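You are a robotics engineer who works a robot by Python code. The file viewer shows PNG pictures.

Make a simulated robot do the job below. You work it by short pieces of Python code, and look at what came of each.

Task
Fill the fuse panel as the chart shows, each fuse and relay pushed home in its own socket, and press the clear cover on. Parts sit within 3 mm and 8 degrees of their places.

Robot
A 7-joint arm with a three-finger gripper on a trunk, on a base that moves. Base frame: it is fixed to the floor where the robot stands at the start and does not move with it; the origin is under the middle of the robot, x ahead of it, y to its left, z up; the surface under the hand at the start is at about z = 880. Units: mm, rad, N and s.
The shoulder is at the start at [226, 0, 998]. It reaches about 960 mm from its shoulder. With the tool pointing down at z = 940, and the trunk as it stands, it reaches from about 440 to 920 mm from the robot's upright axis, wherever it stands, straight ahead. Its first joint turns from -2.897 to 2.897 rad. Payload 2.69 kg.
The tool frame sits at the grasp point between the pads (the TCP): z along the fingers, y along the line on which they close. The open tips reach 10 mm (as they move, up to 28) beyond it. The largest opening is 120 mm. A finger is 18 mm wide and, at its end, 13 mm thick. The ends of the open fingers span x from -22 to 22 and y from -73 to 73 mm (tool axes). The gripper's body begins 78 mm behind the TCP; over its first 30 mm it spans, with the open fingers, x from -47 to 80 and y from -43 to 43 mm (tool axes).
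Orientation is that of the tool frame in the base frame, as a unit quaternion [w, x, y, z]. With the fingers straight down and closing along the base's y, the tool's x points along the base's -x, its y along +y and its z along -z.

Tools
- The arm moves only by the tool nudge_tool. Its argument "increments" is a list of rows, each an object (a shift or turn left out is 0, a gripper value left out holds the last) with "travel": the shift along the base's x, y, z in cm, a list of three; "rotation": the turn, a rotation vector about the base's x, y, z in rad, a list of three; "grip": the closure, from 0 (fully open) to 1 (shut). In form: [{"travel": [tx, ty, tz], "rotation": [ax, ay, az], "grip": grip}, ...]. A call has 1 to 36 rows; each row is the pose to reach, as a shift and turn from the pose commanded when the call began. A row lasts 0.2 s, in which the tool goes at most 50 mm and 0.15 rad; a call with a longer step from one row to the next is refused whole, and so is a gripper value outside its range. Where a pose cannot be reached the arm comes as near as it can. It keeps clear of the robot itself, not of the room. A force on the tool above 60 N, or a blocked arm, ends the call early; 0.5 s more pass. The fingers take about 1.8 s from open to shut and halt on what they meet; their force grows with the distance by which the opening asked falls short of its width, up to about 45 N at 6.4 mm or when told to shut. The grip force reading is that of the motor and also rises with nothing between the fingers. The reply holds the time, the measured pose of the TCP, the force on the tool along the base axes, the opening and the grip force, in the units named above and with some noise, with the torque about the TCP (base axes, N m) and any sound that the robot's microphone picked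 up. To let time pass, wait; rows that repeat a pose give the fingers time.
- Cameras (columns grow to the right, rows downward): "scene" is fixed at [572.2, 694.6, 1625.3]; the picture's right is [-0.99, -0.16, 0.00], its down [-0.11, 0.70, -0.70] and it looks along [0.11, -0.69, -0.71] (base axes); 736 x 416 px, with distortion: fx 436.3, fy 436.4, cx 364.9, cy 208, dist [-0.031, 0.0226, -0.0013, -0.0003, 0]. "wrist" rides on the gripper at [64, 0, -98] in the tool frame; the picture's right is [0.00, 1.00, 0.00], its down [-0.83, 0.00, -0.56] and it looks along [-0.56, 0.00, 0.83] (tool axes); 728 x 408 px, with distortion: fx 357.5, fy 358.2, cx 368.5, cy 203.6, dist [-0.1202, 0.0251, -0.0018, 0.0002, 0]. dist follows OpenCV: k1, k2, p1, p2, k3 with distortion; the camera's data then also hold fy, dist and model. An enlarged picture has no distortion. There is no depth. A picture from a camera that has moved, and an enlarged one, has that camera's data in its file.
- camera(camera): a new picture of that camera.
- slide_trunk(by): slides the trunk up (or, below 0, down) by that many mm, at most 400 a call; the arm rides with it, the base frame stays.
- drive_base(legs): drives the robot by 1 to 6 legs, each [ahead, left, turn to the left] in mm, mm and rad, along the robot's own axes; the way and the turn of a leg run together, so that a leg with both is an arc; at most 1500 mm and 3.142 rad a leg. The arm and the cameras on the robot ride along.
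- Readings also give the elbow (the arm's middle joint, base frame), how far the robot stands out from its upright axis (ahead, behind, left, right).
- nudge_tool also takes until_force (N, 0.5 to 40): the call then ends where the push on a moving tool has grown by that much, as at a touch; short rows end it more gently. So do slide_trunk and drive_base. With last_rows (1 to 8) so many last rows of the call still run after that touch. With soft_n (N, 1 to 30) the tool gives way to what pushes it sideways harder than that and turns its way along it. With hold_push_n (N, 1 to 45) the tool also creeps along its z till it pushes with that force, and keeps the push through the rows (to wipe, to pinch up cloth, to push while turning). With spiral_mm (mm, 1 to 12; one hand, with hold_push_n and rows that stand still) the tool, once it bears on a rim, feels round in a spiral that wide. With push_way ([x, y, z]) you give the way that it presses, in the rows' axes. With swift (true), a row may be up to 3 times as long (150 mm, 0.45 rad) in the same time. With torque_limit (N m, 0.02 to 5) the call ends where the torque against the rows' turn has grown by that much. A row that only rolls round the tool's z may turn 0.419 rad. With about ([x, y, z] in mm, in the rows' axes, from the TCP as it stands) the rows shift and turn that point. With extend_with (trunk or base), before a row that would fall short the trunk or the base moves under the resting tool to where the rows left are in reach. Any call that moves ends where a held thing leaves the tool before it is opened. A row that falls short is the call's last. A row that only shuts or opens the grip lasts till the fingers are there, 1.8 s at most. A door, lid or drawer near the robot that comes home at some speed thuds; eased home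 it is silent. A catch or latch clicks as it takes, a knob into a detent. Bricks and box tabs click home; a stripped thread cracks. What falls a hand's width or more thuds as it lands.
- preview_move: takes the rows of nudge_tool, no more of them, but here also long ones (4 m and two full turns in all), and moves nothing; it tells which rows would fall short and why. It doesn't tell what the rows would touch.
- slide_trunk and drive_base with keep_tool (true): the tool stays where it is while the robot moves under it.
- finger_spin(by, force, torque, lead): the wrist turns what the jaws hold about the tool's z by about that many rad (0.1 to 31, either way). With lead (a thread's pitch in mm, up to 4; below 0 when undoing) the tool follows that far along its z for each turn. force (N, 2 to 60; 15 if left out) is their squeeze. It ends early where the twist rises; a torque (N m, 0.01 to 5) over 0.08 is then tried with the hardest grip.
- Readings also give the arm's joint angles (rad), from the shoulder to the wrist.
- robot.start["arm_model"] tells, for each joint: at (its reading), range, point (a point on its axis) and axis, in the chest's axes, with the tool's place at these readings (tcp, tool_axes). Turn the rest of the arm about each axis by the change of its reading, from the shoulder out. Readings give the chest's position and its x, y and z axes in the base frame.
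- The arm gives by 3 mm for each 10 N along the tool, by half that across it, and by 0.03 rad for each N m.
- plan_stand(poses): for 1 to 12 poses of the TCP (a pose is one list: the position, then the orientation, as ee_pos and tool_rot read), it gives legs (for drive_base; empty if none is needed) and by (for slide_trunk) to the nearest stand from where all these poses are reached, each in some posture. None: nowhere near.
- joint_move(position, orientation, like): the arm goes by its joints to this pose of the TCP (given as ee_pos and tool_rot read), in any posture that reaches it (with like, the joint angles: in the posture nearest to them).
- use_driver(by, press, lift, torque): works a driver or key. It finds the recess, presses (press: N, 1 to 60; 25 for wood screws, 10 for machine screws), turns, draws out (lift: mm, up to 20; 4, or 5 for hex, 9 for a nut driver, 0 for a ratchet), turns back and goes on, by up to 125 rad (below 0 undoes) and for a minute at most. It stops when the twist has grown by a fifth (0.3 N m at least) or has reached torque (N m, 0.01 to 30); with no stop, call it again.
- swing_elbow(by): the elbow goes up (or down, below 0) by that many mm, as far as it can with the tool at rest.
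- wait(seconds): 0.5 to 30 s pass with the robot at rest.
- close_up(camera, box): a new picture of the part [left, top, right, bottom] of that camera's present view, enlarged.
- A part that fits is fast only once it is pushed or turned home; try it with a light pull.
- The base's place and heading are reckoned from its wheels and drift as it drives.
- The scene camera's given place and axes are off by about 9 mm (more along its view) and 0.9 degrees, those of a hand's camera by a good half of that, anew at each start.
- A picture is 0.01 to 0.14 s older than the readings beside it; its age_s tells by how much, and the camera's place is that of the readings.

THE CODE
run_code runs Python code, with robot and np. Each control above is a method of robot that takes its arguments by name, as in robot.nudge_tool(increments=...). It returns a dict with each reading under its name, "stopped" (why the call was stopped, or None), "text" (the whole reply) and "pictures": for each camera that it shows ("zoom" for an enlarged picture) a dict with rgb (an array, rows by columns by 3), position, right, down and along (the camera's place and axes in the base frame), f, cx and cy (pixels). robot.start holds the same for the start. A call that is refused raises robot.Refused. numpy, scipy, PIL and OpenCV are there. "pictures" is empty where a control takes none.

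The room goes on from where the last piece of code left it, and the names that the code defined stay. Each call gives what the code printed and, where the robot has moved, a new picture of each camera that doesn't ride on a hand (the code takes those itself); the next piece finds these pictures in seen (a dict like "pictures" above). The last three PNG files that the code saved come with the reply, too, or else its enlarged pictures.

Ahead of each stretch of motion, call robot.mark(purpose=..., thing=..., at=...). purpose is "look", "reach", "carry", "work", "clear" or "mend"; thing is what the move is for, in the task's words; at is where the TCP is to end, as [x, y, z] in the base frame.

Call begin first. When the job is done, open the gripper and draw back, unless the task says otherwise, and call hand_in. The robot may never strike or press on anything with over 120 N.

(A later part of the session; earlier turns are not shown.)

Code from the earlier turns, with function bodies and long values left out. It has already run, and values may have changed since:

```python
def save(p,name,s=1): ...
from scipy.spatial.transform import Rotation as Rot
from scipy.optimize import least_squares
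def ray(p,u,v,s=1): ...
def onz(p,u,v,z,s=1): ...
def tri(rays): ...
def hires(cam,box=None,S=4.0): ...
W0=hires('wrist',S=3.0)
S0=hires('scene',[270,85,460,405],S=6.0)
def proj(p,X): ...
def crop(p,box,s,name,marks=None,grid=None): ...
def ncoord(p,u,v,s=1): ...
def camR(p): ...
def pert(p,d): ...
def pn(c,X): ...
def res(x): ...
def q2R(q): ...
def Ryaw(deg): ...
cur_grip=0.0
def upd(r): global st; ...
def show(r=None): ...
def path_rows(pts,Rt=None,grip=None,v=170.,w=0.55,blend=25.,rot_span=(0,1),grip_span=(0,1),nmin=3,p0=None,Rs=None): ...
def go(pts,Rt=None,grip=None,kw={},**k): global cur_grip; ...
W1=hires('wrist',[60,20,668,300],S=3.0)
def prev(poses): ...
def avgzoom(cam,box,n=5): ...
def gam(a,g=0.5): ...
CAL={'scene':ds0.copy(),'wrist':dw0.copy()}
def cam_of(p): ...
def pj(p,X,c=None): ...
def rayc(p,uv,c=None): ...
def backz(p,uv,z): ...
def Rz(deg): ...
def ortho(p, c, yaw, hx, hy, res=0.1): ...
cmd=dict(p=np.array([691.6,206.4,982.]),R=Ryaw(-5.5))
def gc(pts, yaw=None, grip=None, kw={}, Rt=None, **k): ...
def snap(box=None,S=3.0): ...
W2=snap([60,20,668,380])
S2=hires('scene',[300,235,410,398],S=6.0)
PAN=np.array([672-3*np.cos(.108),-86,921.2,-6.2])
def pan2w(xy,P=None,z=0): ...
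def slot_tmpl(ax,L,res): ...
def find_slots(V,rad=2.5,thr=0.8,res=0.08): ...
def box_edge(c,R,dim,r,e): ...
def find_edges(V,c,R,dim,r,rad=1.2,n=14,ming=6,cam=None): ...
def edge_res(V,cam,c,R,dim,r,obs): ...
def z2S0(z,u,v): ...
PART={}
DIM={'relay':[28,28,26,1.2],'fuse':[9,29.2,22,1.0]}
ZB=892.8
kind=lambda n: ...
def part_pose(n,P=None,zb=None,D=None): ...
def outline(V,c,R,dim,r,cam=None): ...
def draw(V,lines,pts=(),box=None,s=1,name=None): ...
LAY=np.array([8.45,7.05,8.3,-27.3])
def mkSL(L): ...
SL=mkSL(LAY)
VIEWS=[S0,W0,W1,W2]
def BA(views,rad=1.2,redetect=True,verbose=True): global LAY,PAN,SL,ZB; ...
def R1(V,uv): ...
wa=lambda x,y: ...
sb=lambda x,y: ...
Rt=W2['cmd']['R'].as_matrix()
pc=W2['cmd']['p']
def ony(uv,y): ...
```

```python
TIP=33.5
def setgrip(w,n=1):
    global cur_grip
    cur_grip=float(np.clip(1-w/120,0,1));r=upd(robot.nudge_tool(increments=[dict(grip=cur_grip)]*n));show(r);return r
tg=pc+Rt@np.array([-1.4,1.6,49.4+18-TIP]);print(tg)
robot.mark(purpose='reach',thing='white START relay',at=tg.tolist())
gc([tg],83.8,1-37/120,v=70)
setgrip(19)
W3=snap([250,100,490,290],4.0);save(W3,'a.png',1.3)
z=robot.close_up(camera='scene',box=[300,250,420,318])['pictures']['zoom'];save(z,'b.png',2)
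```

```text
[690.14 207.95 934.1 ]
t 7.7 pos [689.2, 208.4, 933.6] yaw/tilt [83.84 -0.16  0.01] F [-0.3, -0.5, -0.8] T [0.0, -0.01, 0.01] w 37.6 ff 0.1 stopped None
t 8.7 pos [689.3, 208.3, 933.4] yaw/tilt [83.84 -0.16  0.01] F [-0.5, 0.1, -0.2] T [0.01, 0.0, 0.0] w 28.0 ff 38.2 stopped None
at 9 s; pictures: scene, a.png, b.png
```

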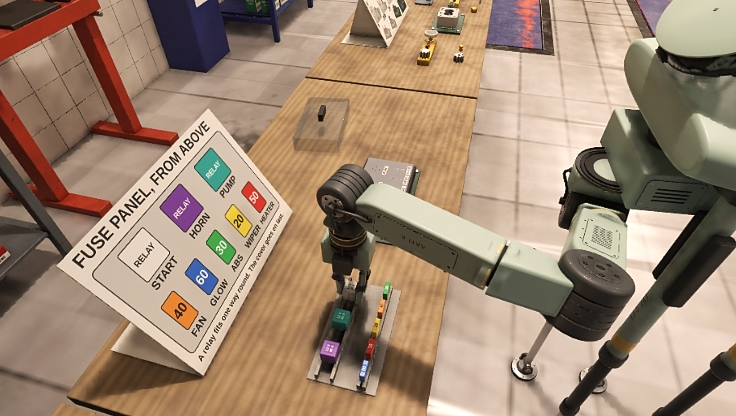

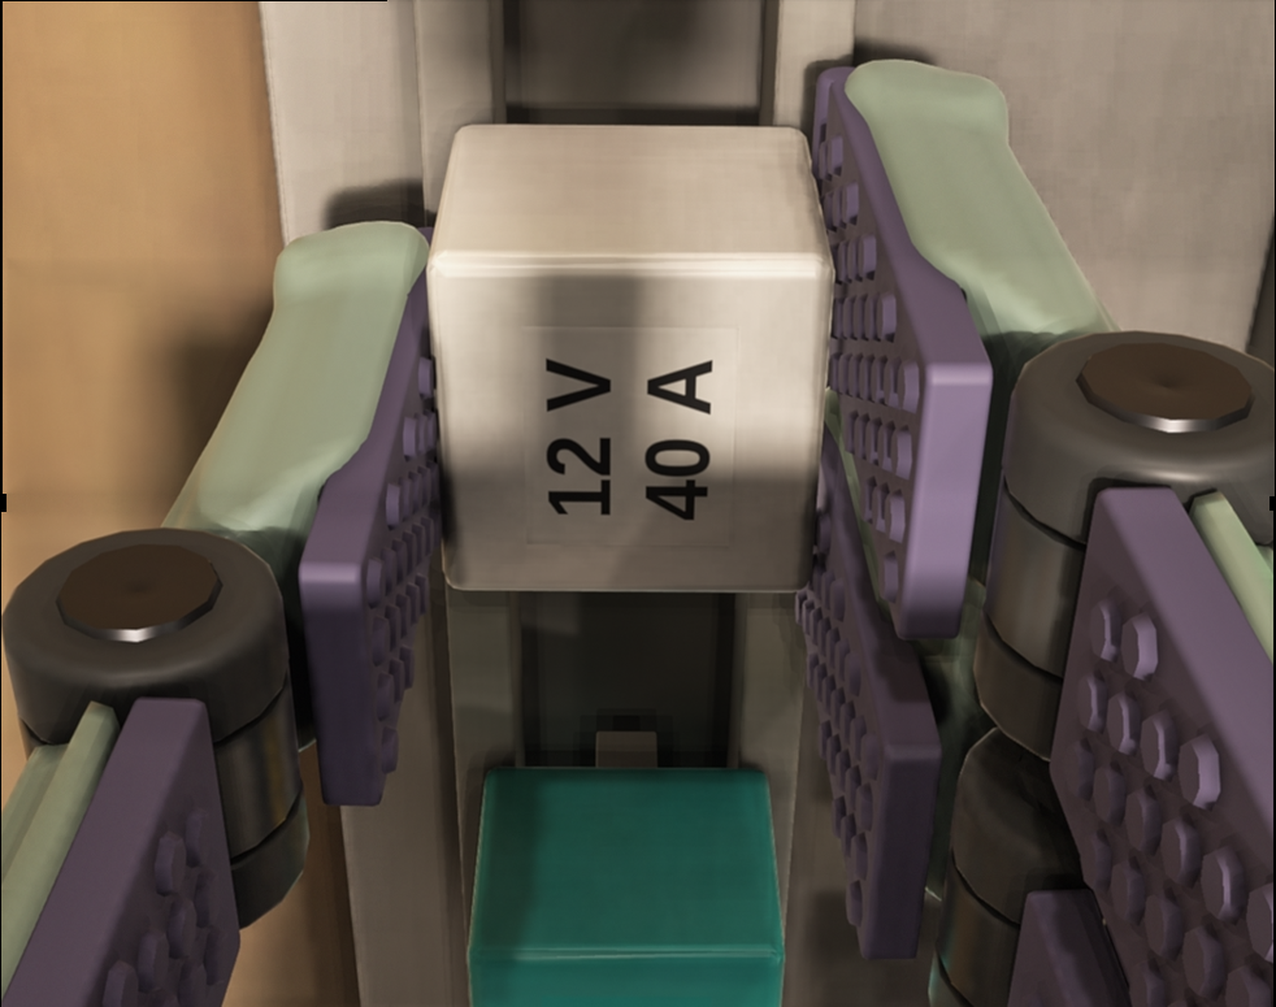

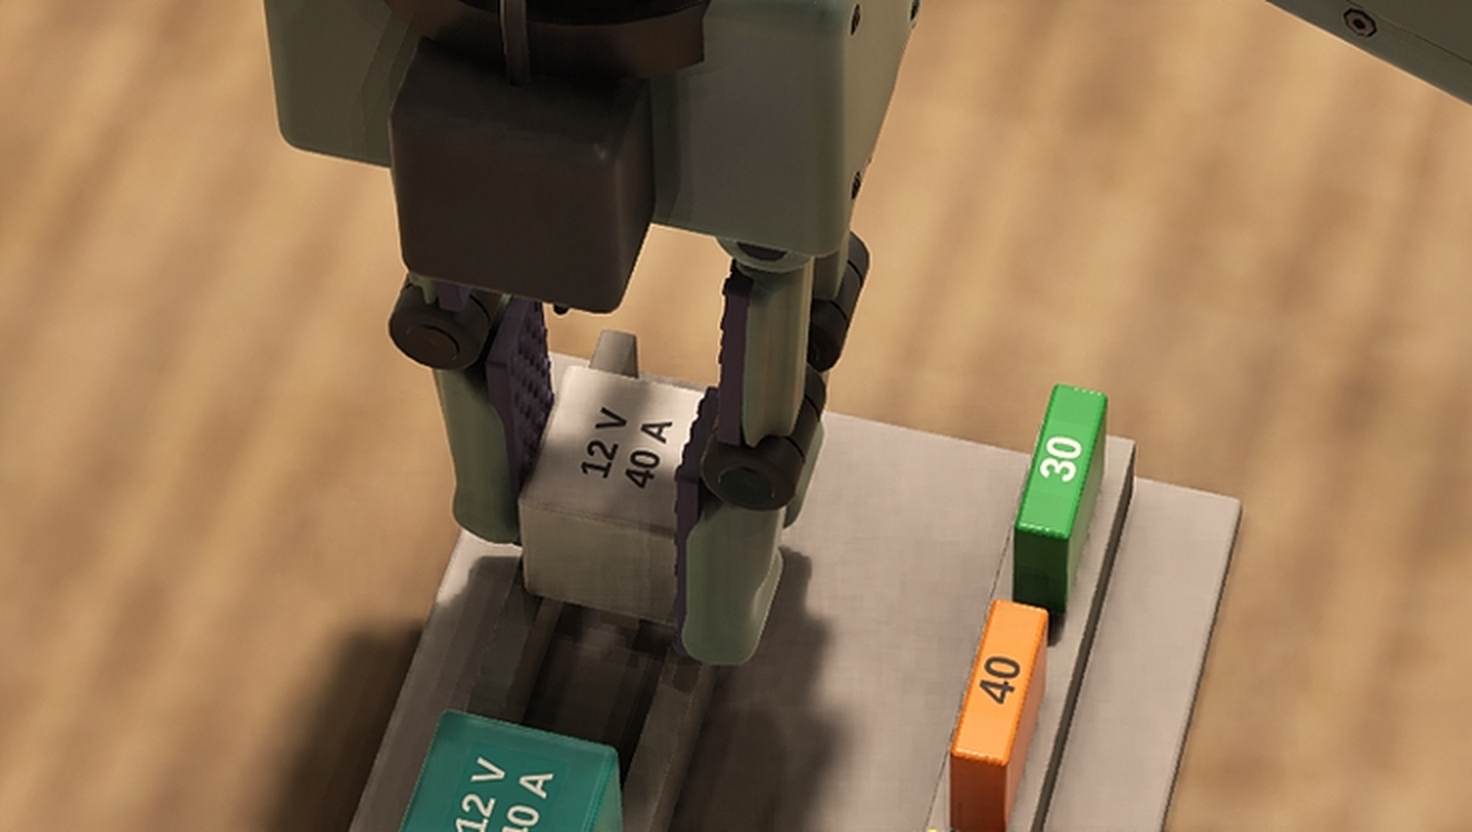

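```python
DIM['relay']=np.array([28,28,26.1,1.5])
def mount():
    cs=[];Rs=[]
    for V in VIEWS:
        if V['cam']!='wrist':continue
        c,R=cam_of(V);Rt=V['cmd']['R'].as_matrix();cs.append(Rt.T@(c-V['cmd']['p']));Rs.append(Rt.T@R)
    return np.mean(cs,0),Rot.from_matrix(Rs).mean().as_matrix()
MC,MR=mount();print(MC)
FLIP=np.array([[0,1,0],[1,0,0],[0,0,-1.]])  # part axes (tray sense) in the tool frame for a crosswise grip
print(np.round(Ryaw(90).as_matrix().T@Rz(0),2))
PR0=Ryaw(90).as_matrix().T
def inhand(V,k,c0,rads=(2.0,1.0,0.6),tilt_sig=0.01,skip=None,name=None,R0_=None):
    # pose of the held part in the tool frame (through the fixed mount MC,MR)
    D=DIM[k];cam=(MC,MR);x=np.r_[c0,0,0,0];Rb=PR0 if R0_ is None else R0_
    pose=lambda x:(x[:3],Rot.from_rotvec(x[3:]).as_matrix()@Rb,D[:3],D[3])
    for rad in rads:
        obs=find_edges(V,*pose(x),rad=rad,cam=cam,n=20)
        if skip: obs=[o for o in obs if not skip(o)]
        f=lambda x:np.r_[edge_res(V,cam,*pose(x),obs)/0.08,x[3:]/tilt_sig*2,(x[:3]-c0)/2]
        x=least_squares(f,x,loss='cauchy',x_scale=[1,1,1,.01,.01,.01]).x
    e=edge_res(V,cam,*pose(x),obs)
    print('in hand',x[:3],np.degrees(x[3:]),'n',len(e),'med',np.median(abs(e)).round(3))
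    if name:
        L=outline(V,*pose(x),cam);a=np.concatenate(L);b=[a[:,0].min()-150,a[:,1].min()-110,a[:,0].max()+150,a[:,1].max()+60]
        draw(V,L,[u for e,u in obs],box=b,s=1.6,name=name)
    return pose(x)[:2]
c0=cmd['R'].as_matrix().T@(part_pose('white')[0]-cmd['p']);print(c0)
hc,hR=inhand(W3,'relay',c0,name='a.png')
```

```text
[ 67.98  -1.71 -99.7 ]
[[-0. -1.  0.]
 [-1.  0.  0.]
 [ 0.  0. -1.]]
[ 1.01  0.35 28.54]
in hand [ 0.99 -0.46 28.75] [-0.21  0.54  0.14] n 108 med 0.018
at 9 s; pictures: a.png
```

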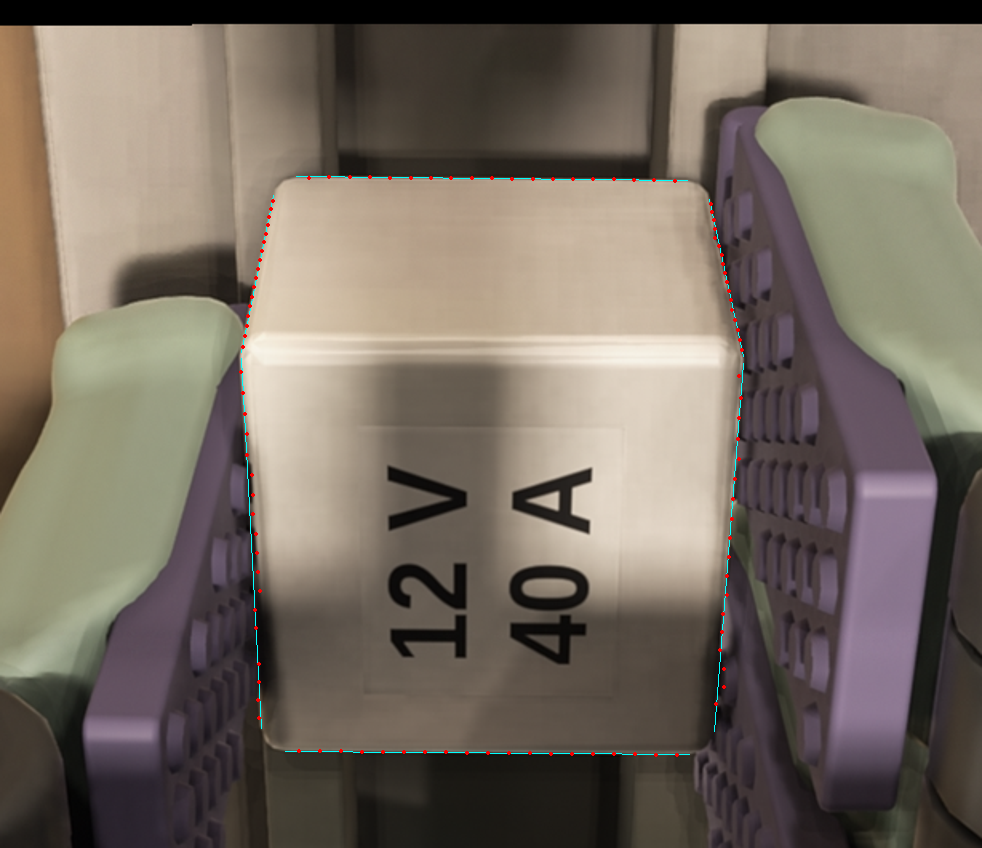

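```python
SOCK={'white':(30,62),'purple':(30,0),'teal':(30,-62),'orange':(-27,76),'blue':(-27,38),'green':(-27,0),'yellow':(-27,-38),'red':(-27,-76)}
NAME={'white':'white START relay','purple':'purple HORN relay','teal':'teal PUMP relay','orange':'orange 40 FAN fuse','blue':'blue 60 GLOW fuse','green':'green 30 ABS fuse','yellow':'yellow 20 WIPER fuse','red':'red 50 HEATER fuse'}
def place_tcp(n,hc,h,yaw=None):
    Rt=Ryaw(PAN[3] if yaw is None else yaw).as_matrix()
    return pan2w(SOCK[n],z=h+DIM[kind(n)][2]/2)-Rt@hc
n='white';hv=place_tcp(n,hc,20);print(hv)
robot.mark(purpose='carry',thing=NAME[n],at=place_tcp(n,hc,0).tolist())
p=cmd['p']
r=gc([[p[0],p[1],1000],[hv[0],hv[1],1000],hv],PAN[3],v=200,w=0.75,blend=35,rot_span=(0.12,0.92))
print(r['joint angles'])
W4=snap([100,0,630,300],4.0);save(W4,'a.png',0.65)
z=robot.close_up(camera='scene',box=[320,165,420,222])['pictures']['zoom'];save(z,'b.png',2)
```

```text
[705.02 -27.5  981.89]
t 13.1 pos [704.9, -29.0, 980.6] yaw/tilt [-6.31  0.01  0.11] F [0.5, -0.4, -0.2] T [-0.01, 0.0, 0.02] w 28.0 ff 38.5 stopped None
[-0.855, 1.899, 1.279, 1.702, 1.201, 1.801, 2.313]
at 13 s; pictures: scene, a.png, b.png
```

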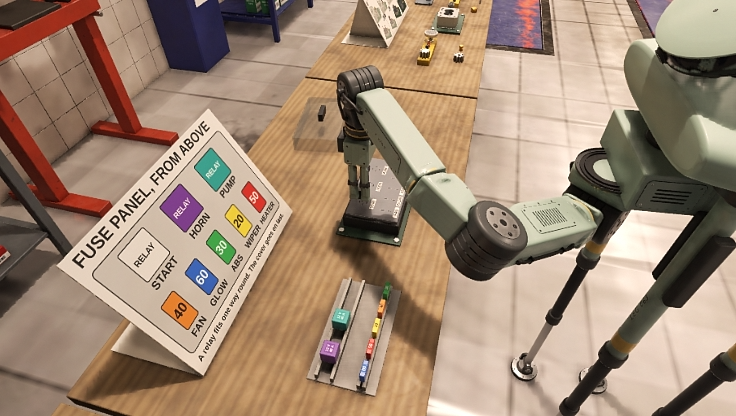

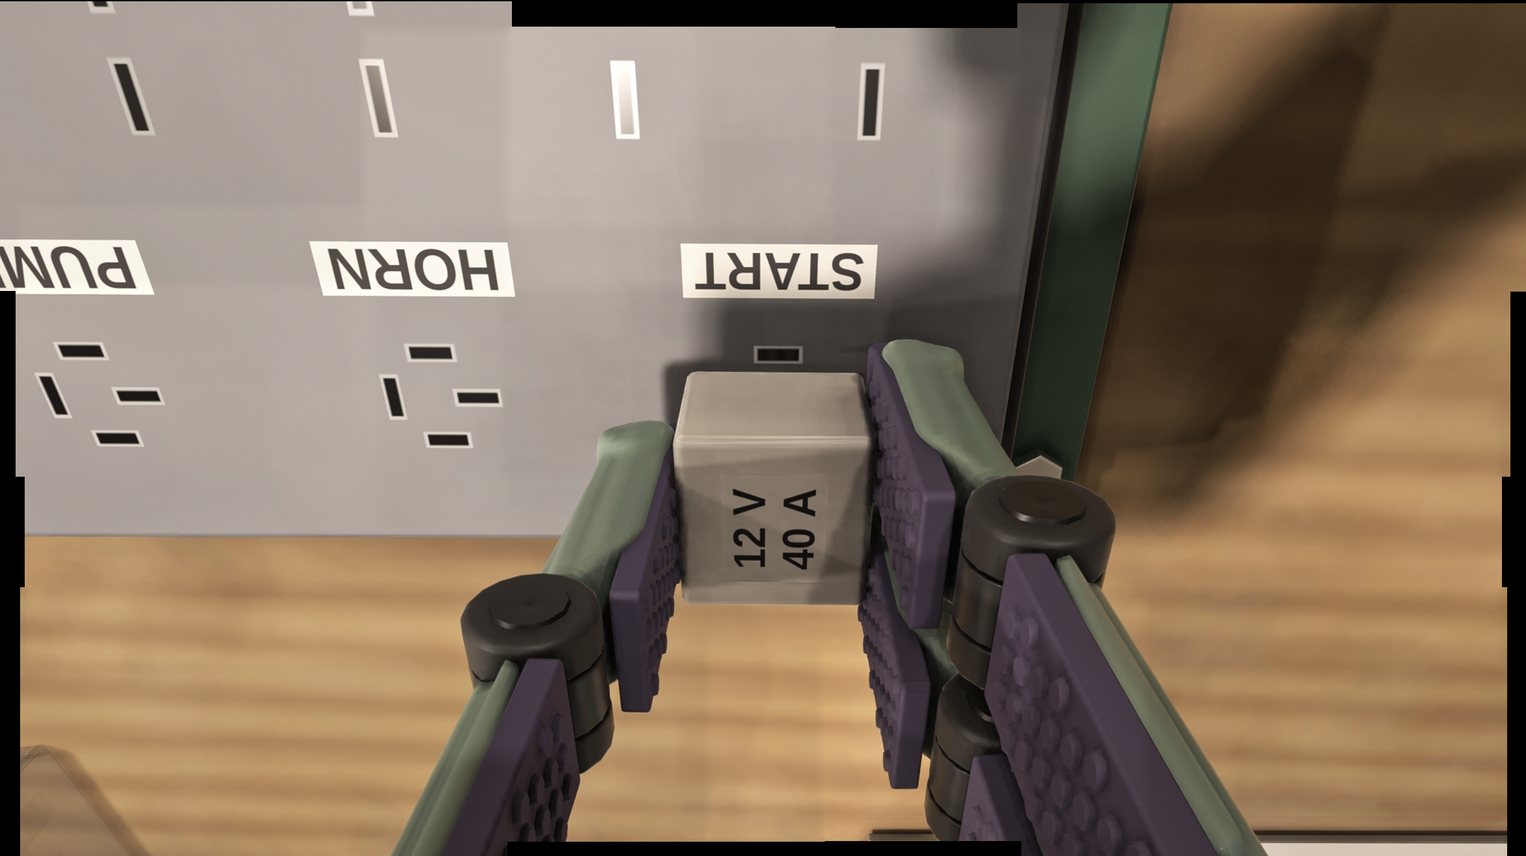

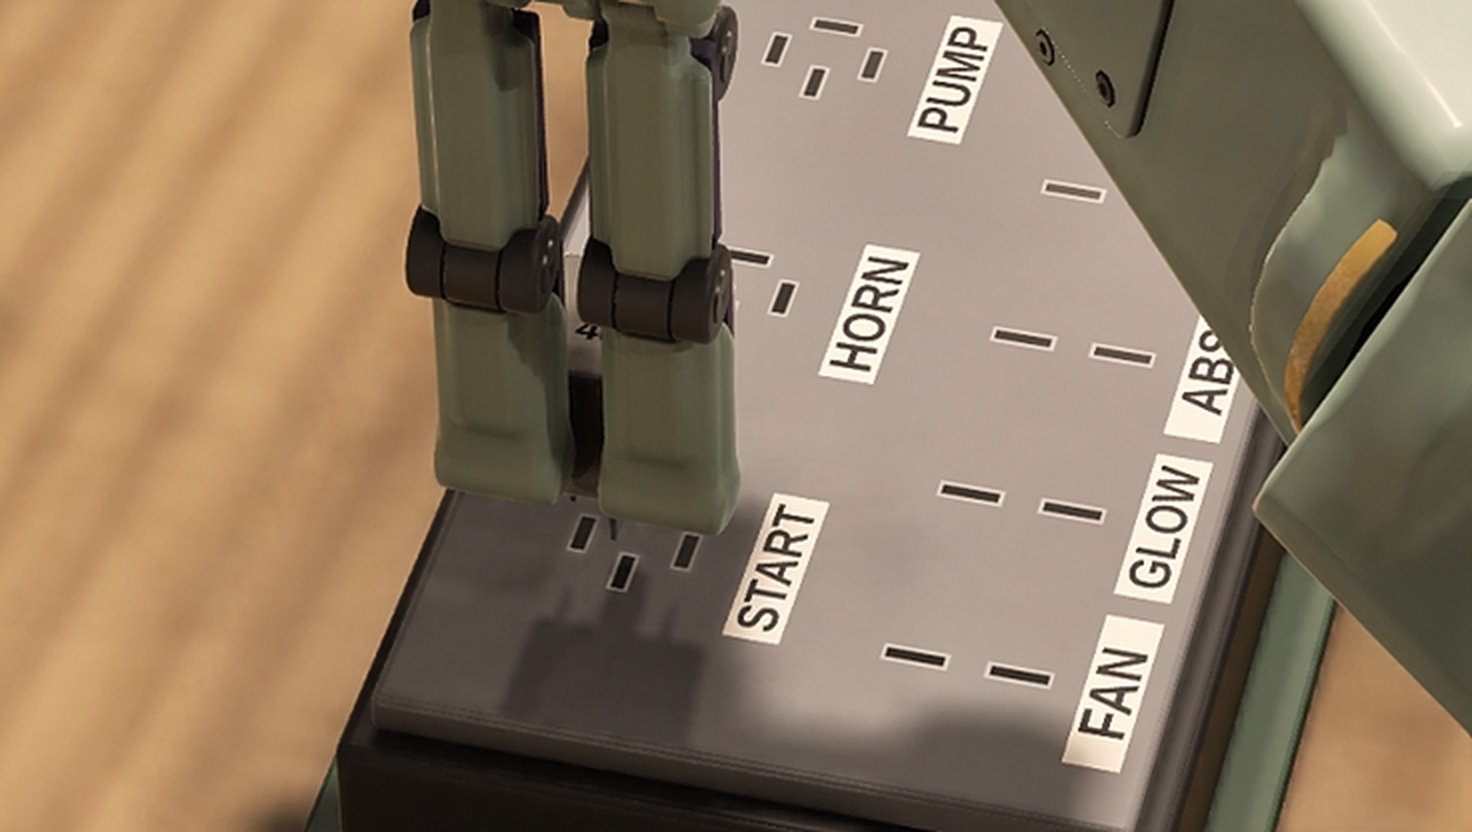

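```python
def locate(V,verbose=True):
    V['dv']=np.zeros(6)
    for rad in(3.5,1.0):
        V['slots']=find_slots(V,rad=rad,thr=0.9)
        X=np.array([pan2w(SL[k][:2]) for k in V['slots']]);U=np.array([u for u,q in V['slots'].values()])
        def f(d,raw=False):
            cam=pert(V,CAL['wrist']+d);e=(pj(V,X,cam)-U)/V['f']*np.linalg.norm(X-cam[0],axis=1)[:,None]
            return e if raw else np.r_[e.ravel()/0.04,d[:3]/1.5,d[3:]/0.003]
        V['dv']=least_squares(f,V['dv'],loss='soft_l1',x_scale=[1,1,1,.003,.003,.003]).x
    if verbose: print('slots',len(X),'rms',np.sqrt((f(V['dv'],True)**2).mean()).round(3),'dv',V['dv'][:3],np.degrees(V['dv'][3:]))
    c,R=cam_of(V);Rt=R@MR.T;return c-Rt@MC,Rt
PIN={'relay':11.5,'fuse':12.5}
def relpose(V,n,hc,hR):
    pt,Rt=locate(V);k=kind(n)
    c=pt+Rt@hc;R=Rt@hR;Rp=Rz(PAN[3]);s=pan2w(SOCK[n])
    bot=Rp.T@(c-R[:,2]*DIM[k][2]/2-s);tip=Rp.T@(c-R[:,2]*(DIM[k][2]/2+PIN[k])-s)
    e=Rot.from_matrix(Rp.T@R@Rz(90)).as_rotvec()
    print('tool seen at',pt,'minus cmd',pt-cmd['p'],'tool rot err',np.degrees(Rot.from_matrix(Rt@cmd['R'].as_matrix().T).as_rotvec()))
    print('bottom',bot,'tip',tip,'rot',np.degrees(e))
    return bot,tip,e
hc,hR=inhand(W4,'relay',hc,name='a.png')
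bot,tip,e=relpose(W4,'white',hc,hR)
print({k:round(v[1],2) for k,v in W4['slots'].items()})
S4=hires('scene',[335,180,395,225],6.0)
def pins(n,bot,e):
    R=Rot.from_rotvec(e).as_matrix();L=[]
    P=[(8.45,0,0,3.15),(-8.45,0,0,3.15),(0,-8.45,3.15,0),(0,7,0,3.15)] if kind(n)=='relay' else [(8.26,0,4.05,0),(-8.26,0,4.05,0)]
    h=PIN[kind(n)]
    for x,y,a,b in P:
        Q=np.array([[x-a,y-b,0],[x-a,y-b,-h],[x+a,y+b,-h],[x+a,y+b,0]])@R.T+bot
        L.append(Q@Rz(PAN[3]).T+pan2w(SOCK[n]))
    return L
draw(S4,[pj(S4,Q) for Q in pins('white',bot,e)],[pj(S4,pan2w(SL[k][:2]))[0] for k in SL],box=[100,80,290,220],s=7,name='b.png')
crop(S4,[100,80,290,220],7,'c.png')
```

```text
in hand [ 1.43 -0.4  28.26] [-0.01 -1.4   0.18] n 105 med 0.032
slots 11 rms 0.011 dv [-0.14  0.01 -0.43] [-0.05 -0.2  -0.08]
tool seen at [705.9  -28.24 981.6 ] minus cmd [ 0.88 -0.75 -0.3 ] tool rot err [-0.13 -0.01 -0.09]
bottom [ 0.84 -0.68 20.2 ] tip [ 1.13 -0.71  8.7 ] rot [-0.12 -1.42 -0.27]
{'HORN_f': 0.97, 'HORN_n': 0.97, 'HORN_r': 0.97, 'HORN_l': 0.99, 'PUMP_f': 0.97, 'PUMP_n': 0.97, 'PUMP_r': 0.97, 'PUMP_l': 0.99, 'FAN_f': 0.99, 'ABS_f': 0.91, 'WIPER_f': 0.99}
at 13 s; pictures: a.png, b.png, c.png
```

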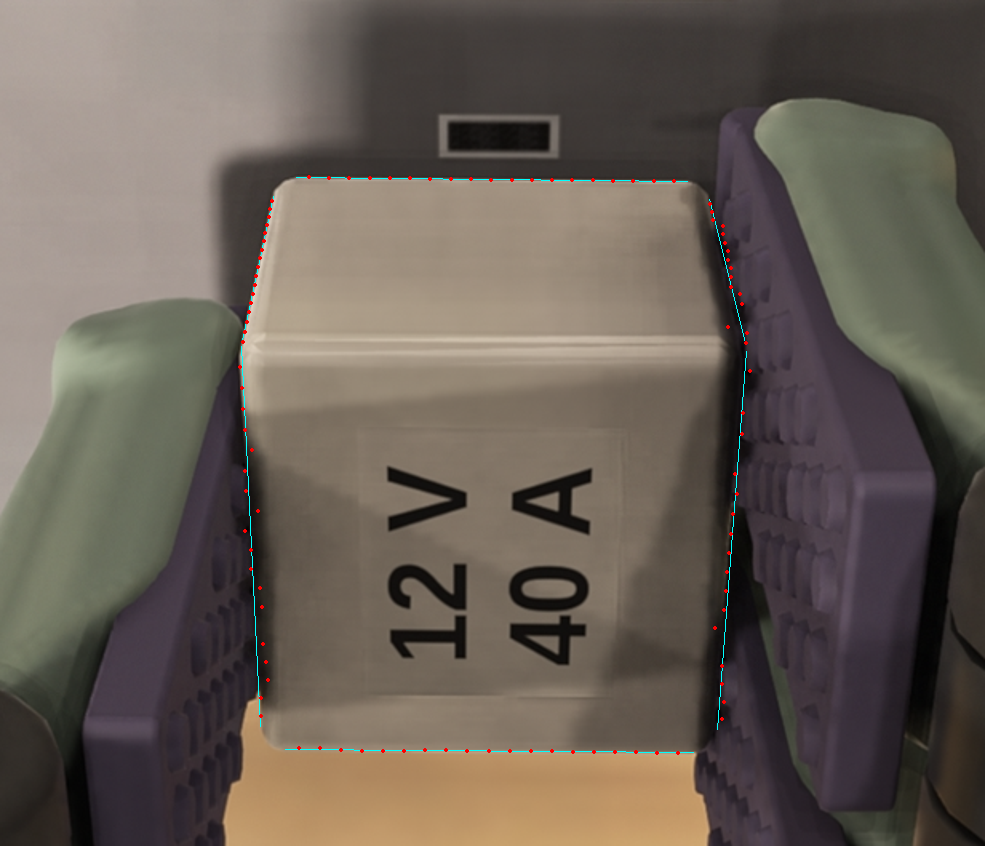

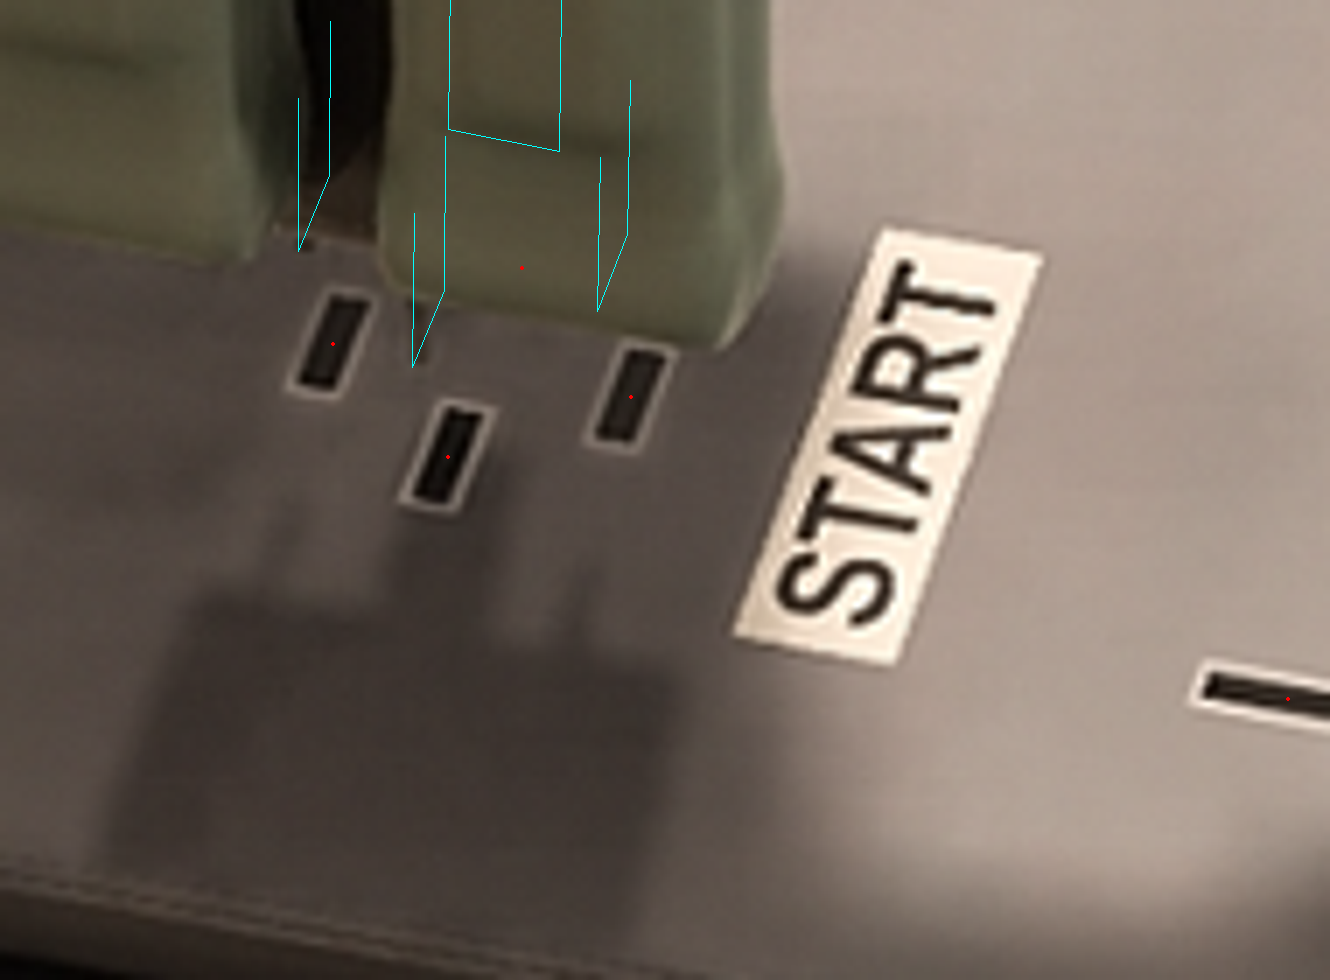

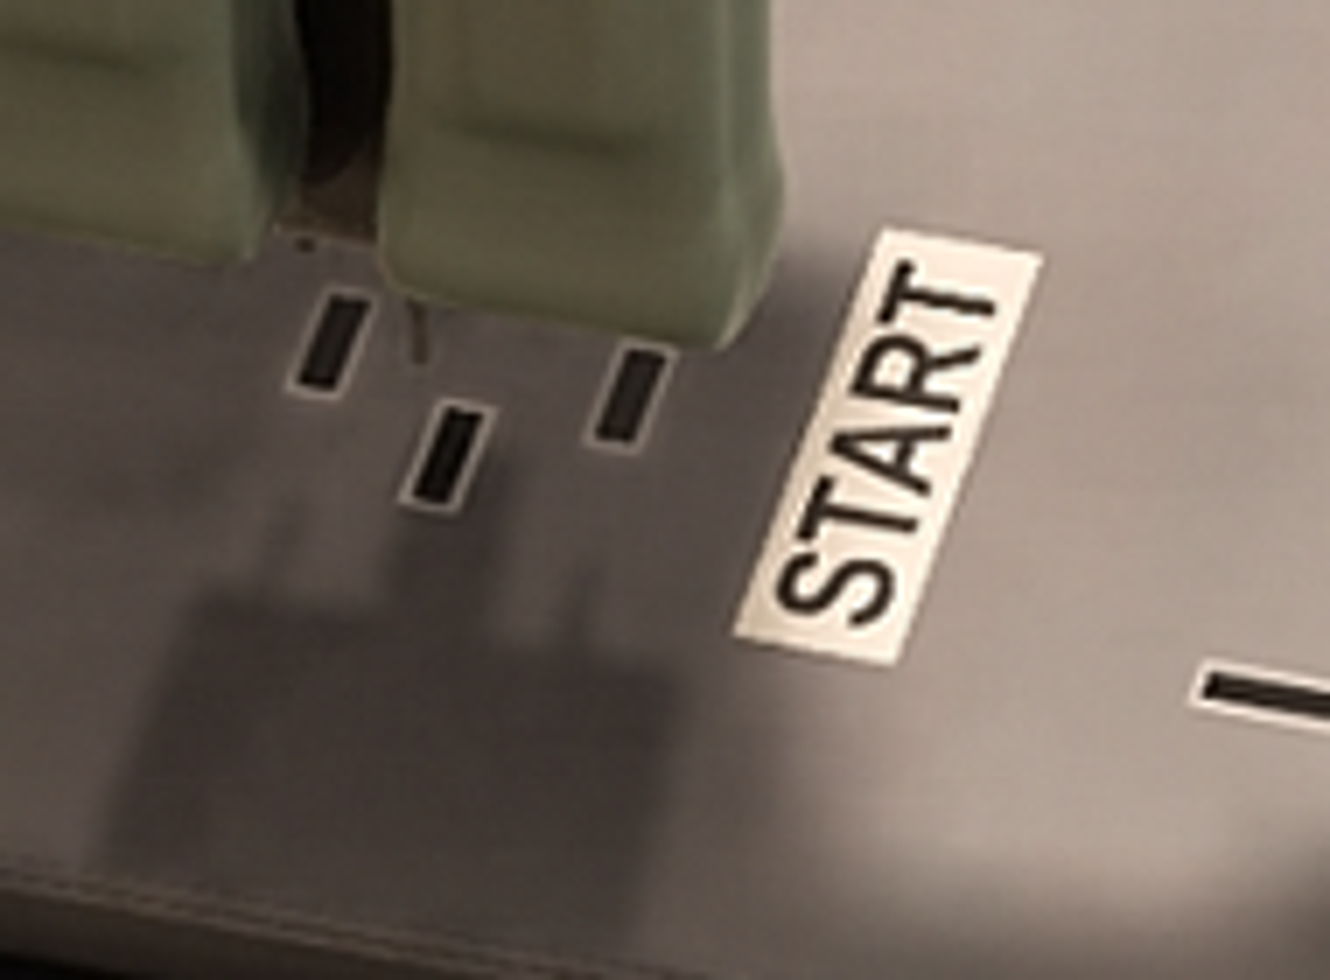

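```python
hc,hR=inhand(W3,'relay',np.array([1,-.4,28.7]),tilt_sig=0.001)
bot,tip,e=relpose(W4,'white',hc,hR)
W4['see']=[];W4['edges']={};VIEWS.append(W4)
Rp=Rz(PAN[3])
d=Rp@np.array([-0.8,0.7,0]);p=cmd['p']
robot.mark(purpose='carry',thing=NAME['white'],at=(p+d-[0,0,bot[2]]).tolist())
def rows_to(pts,rv=None):
    return [dict(travel=((np.array(q)-cmd['p'])/10).tolist(),rotation=(np.zeros(3) if rv is None else rv).tolist()) for q in pts]
pts=[p+d*0.8-[0,0,2],p+d-[0,0,4.5]]+[p+d-[0,0,z] for z in np.arange(7,bot[2]+1.1,2)]
rv=np.radians([0,0,0.25])
r=upd(robot.nudge_tool(increments=rows_to(pts,rv),until_force=6));show(r);print(r['text'])
W5=snap([100,0,630,200],4.0);save(W5,'a.png',0.65)
z=robot.close_up(camera='scene',box=[320,165,420,222])['pictures']['zoom'];save(z,'b.png',2)
bot,tip,e=relpose(W5,'white',hc,hR)
```

```text
in hand [ 1.06 -0.44 28.63] [-0.27  0.01  0.01] n 109 med 0.032
slots 11 rms 0.011 dv [-0.14  0.01 -0.43] [-0.05 -0.2  -0.08]
tool seen at [705.9  -28.24 981.6 ] minus cmd [ 0.88 -0.75 -0.3 ] tool rot err [-0.13 -0.01 -0.09]
bottom [ 0.89 -0.66 19.82] tip [ 0.89 -0.64  8.32] rot [ 0.14 -0.01 -0.11]
t 15.4 pos [704.5, -26.9, 968.1] yaw/tilt [-5.73 -0.58 -0.09] F [-0.7, -0.9, -1.6] T [-0.03, -0.05, 0.03] w 28.0 ff 38.3 stopped stopped in row 9: the force on the tool changed by as much as was asked; the commanded pose now lies on the row's line, as far along as the tool got
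time: 15.4
ee_pos: [704.5, -26.9, 968.1]
tool_rot: [0.005, 0.05, 0.999, -0.001]
ft_force: [-0.7, -0.9, -1.6]
wrist_torque: [-0.03, -0.05, 0.03]
grip_width: 28.0
finger_force: 38.3
joint angles: [-0.869, 1.878, 1.29, 1.735, 1.218, 1.777, 2.295]
elbow: [469.4, 238.3, 1116.6]
joints allow a turn about the tool's z of: [0.698, -5.411]
trunk travel left (down, up): [-574.0, 39.0]
robot x, y, heading: [-0.2, -0.1, 0.003]
stands out: [753.0, 306.0, 306.0, 306.0]
chest position: [126.5, 0.3, 996.3]
chest axes: [[1.0, 0.0, -0.0002], [0.0, 1.0, 0.0], [0.0002, 0.0, 1.0]]
stopped in row 9: the force on the tool changed by as much as was asked; the commanded pose now lies on the row's line, as far along as the tool got
slots 9 rms 0.01 dv [0.45 0.01 0.12] [-0.03 -0.24 -0.14]
tool seen at [704.81 -27.27 968.12] minus cmd [ -0.21   0.23 -13.78] tool rot err [-0.38 -0.41  0.39]
bottom [0.01 0.03 6.34] tip [ 0.1   0.02 -5.16] rot [-0.06 -0.44  0.38]
at 15 s; pictures: scene, a.png, b.png
```

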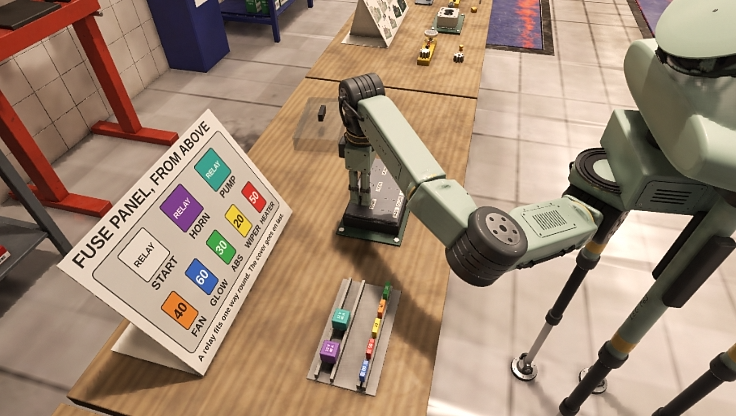

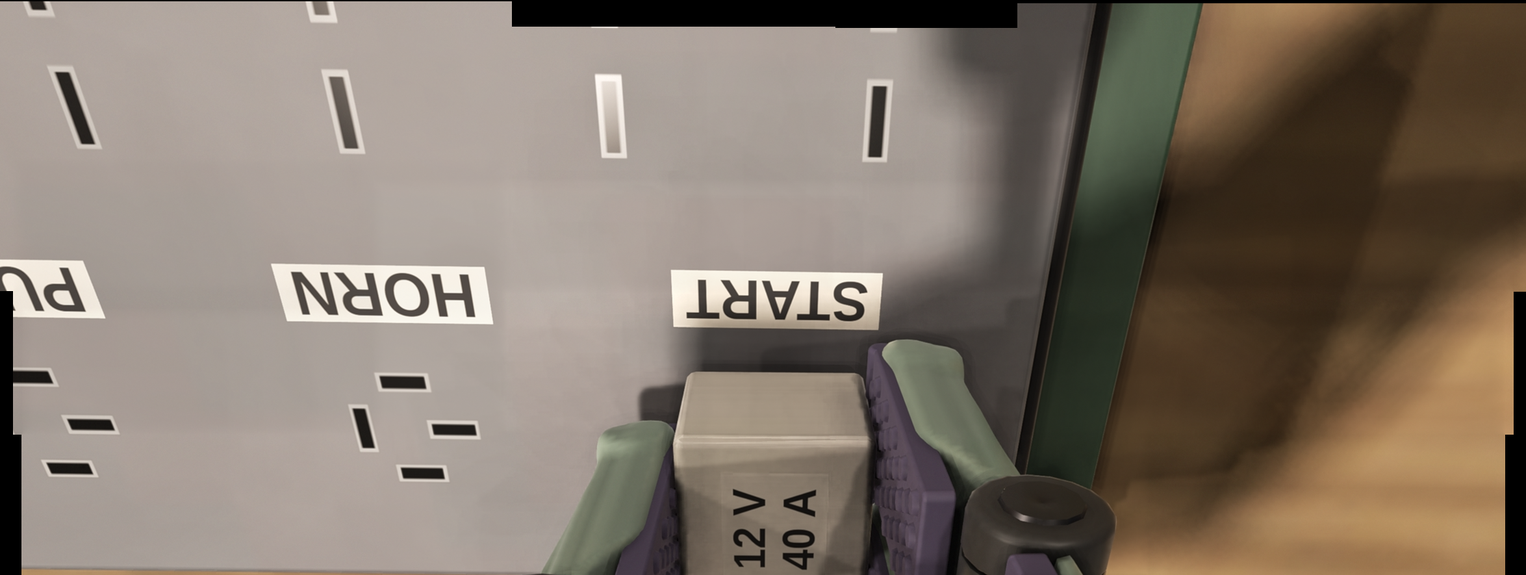

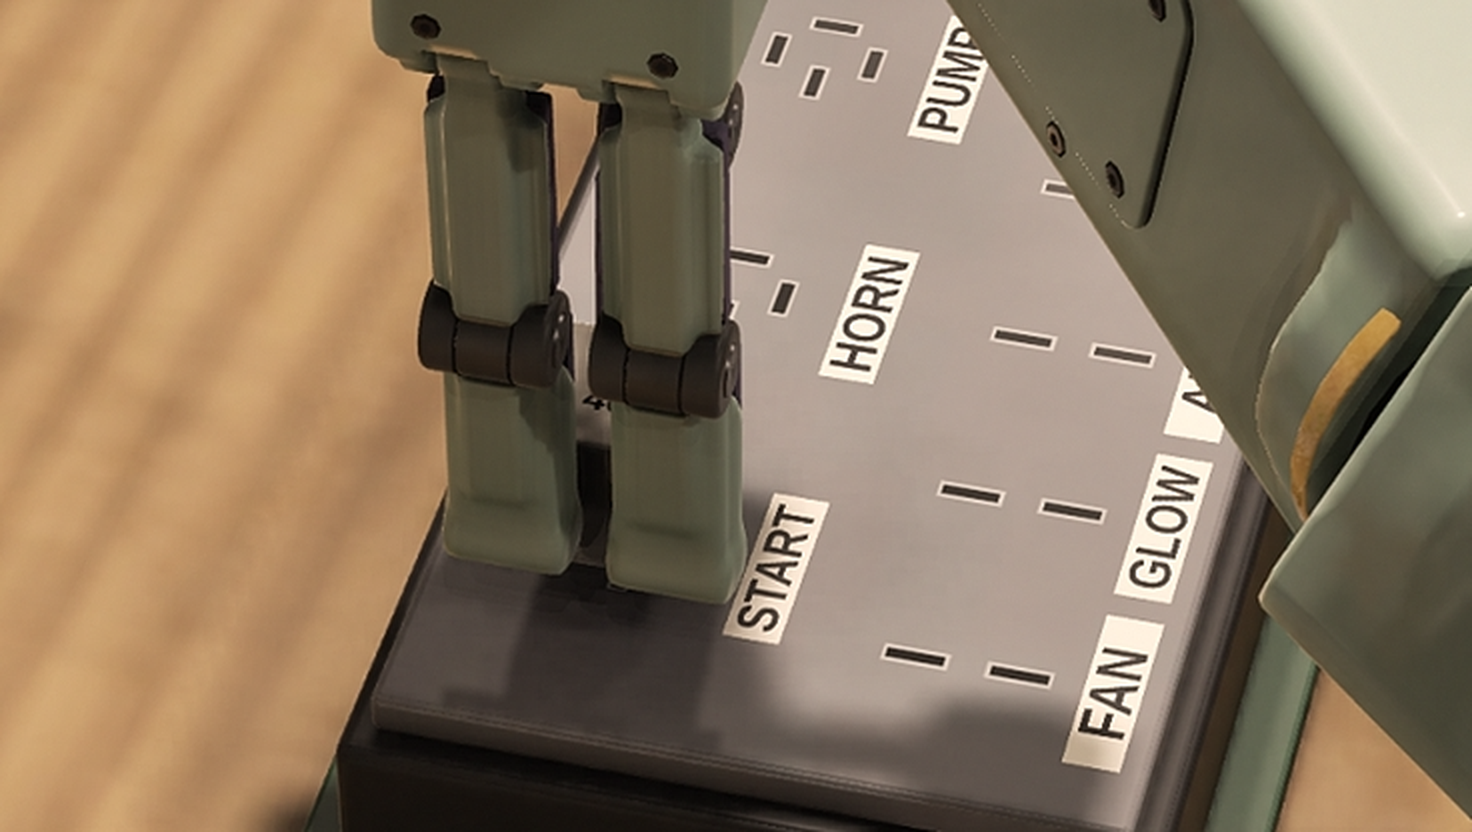

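```python
cmd['p']=p+d-[0,0,13.6];cmd['R']=Ryaw(PAN[3]+0.25)
robot.mark(purpose='work',thing=NAME['white'],at=(cmd['p']-[0,0,6.3]).tolist())
r=upd(robot.nudge_tool(increments=[dict(travel=[0,0,-z/10]) for z in np.arange(2.5,20.1,2.5)],until_force=35));show(r);print(r['text'])
W6=snap([100,0,630,260],4.0);save(W6,'a.png',0.65)
z=robot.close_up(camera='scene',box=[320,165,420,222])['pictures']['zoom'];save(z,'b.png',2)
hc2,hR2=inhand(W6,'relay',hc,tilt_sig=0.001,name='c.png')
bot,tip,e=relpose(W6,'white',hc2,hR2)
```

```text
t 17.3 pos [703.2, -26.5, 961.5] yaw/tilt [-5.73 -0.58 -0.09] F [2.9, -1.0, 25.8] T [-0.05, 0.05, -0.02] w 28.0 ff 37.8 stopped None
time: 17.3
ee_pos: [703.2, -26.5, 961.5]
tool_rot: [0.005, 0.05, 0.999, -0.001]
ft_force: [2.9, -1.0, 25.8]
wrist_torque: [-0.05, 0.05, -0.02]
grip_width: 28.0
finger_force: 37.8
joint angles: [-0.869, 1.866, 1.3, 1.744, 1.23, 1.768, 2.293]
elbow: [472.5, 239.7, 1109.9]
joints allow a turn about the tool's z of: [0.698, -5.411]
trunk travel left (down, up): [-574.0, 39.0]
robot x, y, heading: [-0.2, -0.1, 0.003]
stands out: [753.0, 306.0, 307.0, 306.0]
chest position: [125.4, 0.1, 997.7]
chest axes: [[1.0, 0.0, 0.0018], [0.0, 1.0, 0.0], [-0.0018, 0.0, 1.0]]
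heard: snap
in hand [ 1.08 -0.47 28.63] [-0.01 -0.   -0.  ] n 103 med 0.033
slots 8 rms 0.009 dv [ 1.27  0.2  -1.21] [-0.06 -0.23 -0.1 ]
tool seen at [704.77 -27.26 961.37] minus cmd [ 0.47 -0.54 -6.92] tool rot err [-0.4  -0.45  0.12]
bottom [-0.01 -0.06 -0.41] tip [  0.09  -0.12 -11.9 ] rot [-0.34 -0.49  0.37]
at 17 s; pictures: scene, a.png, b.png, c.png
```

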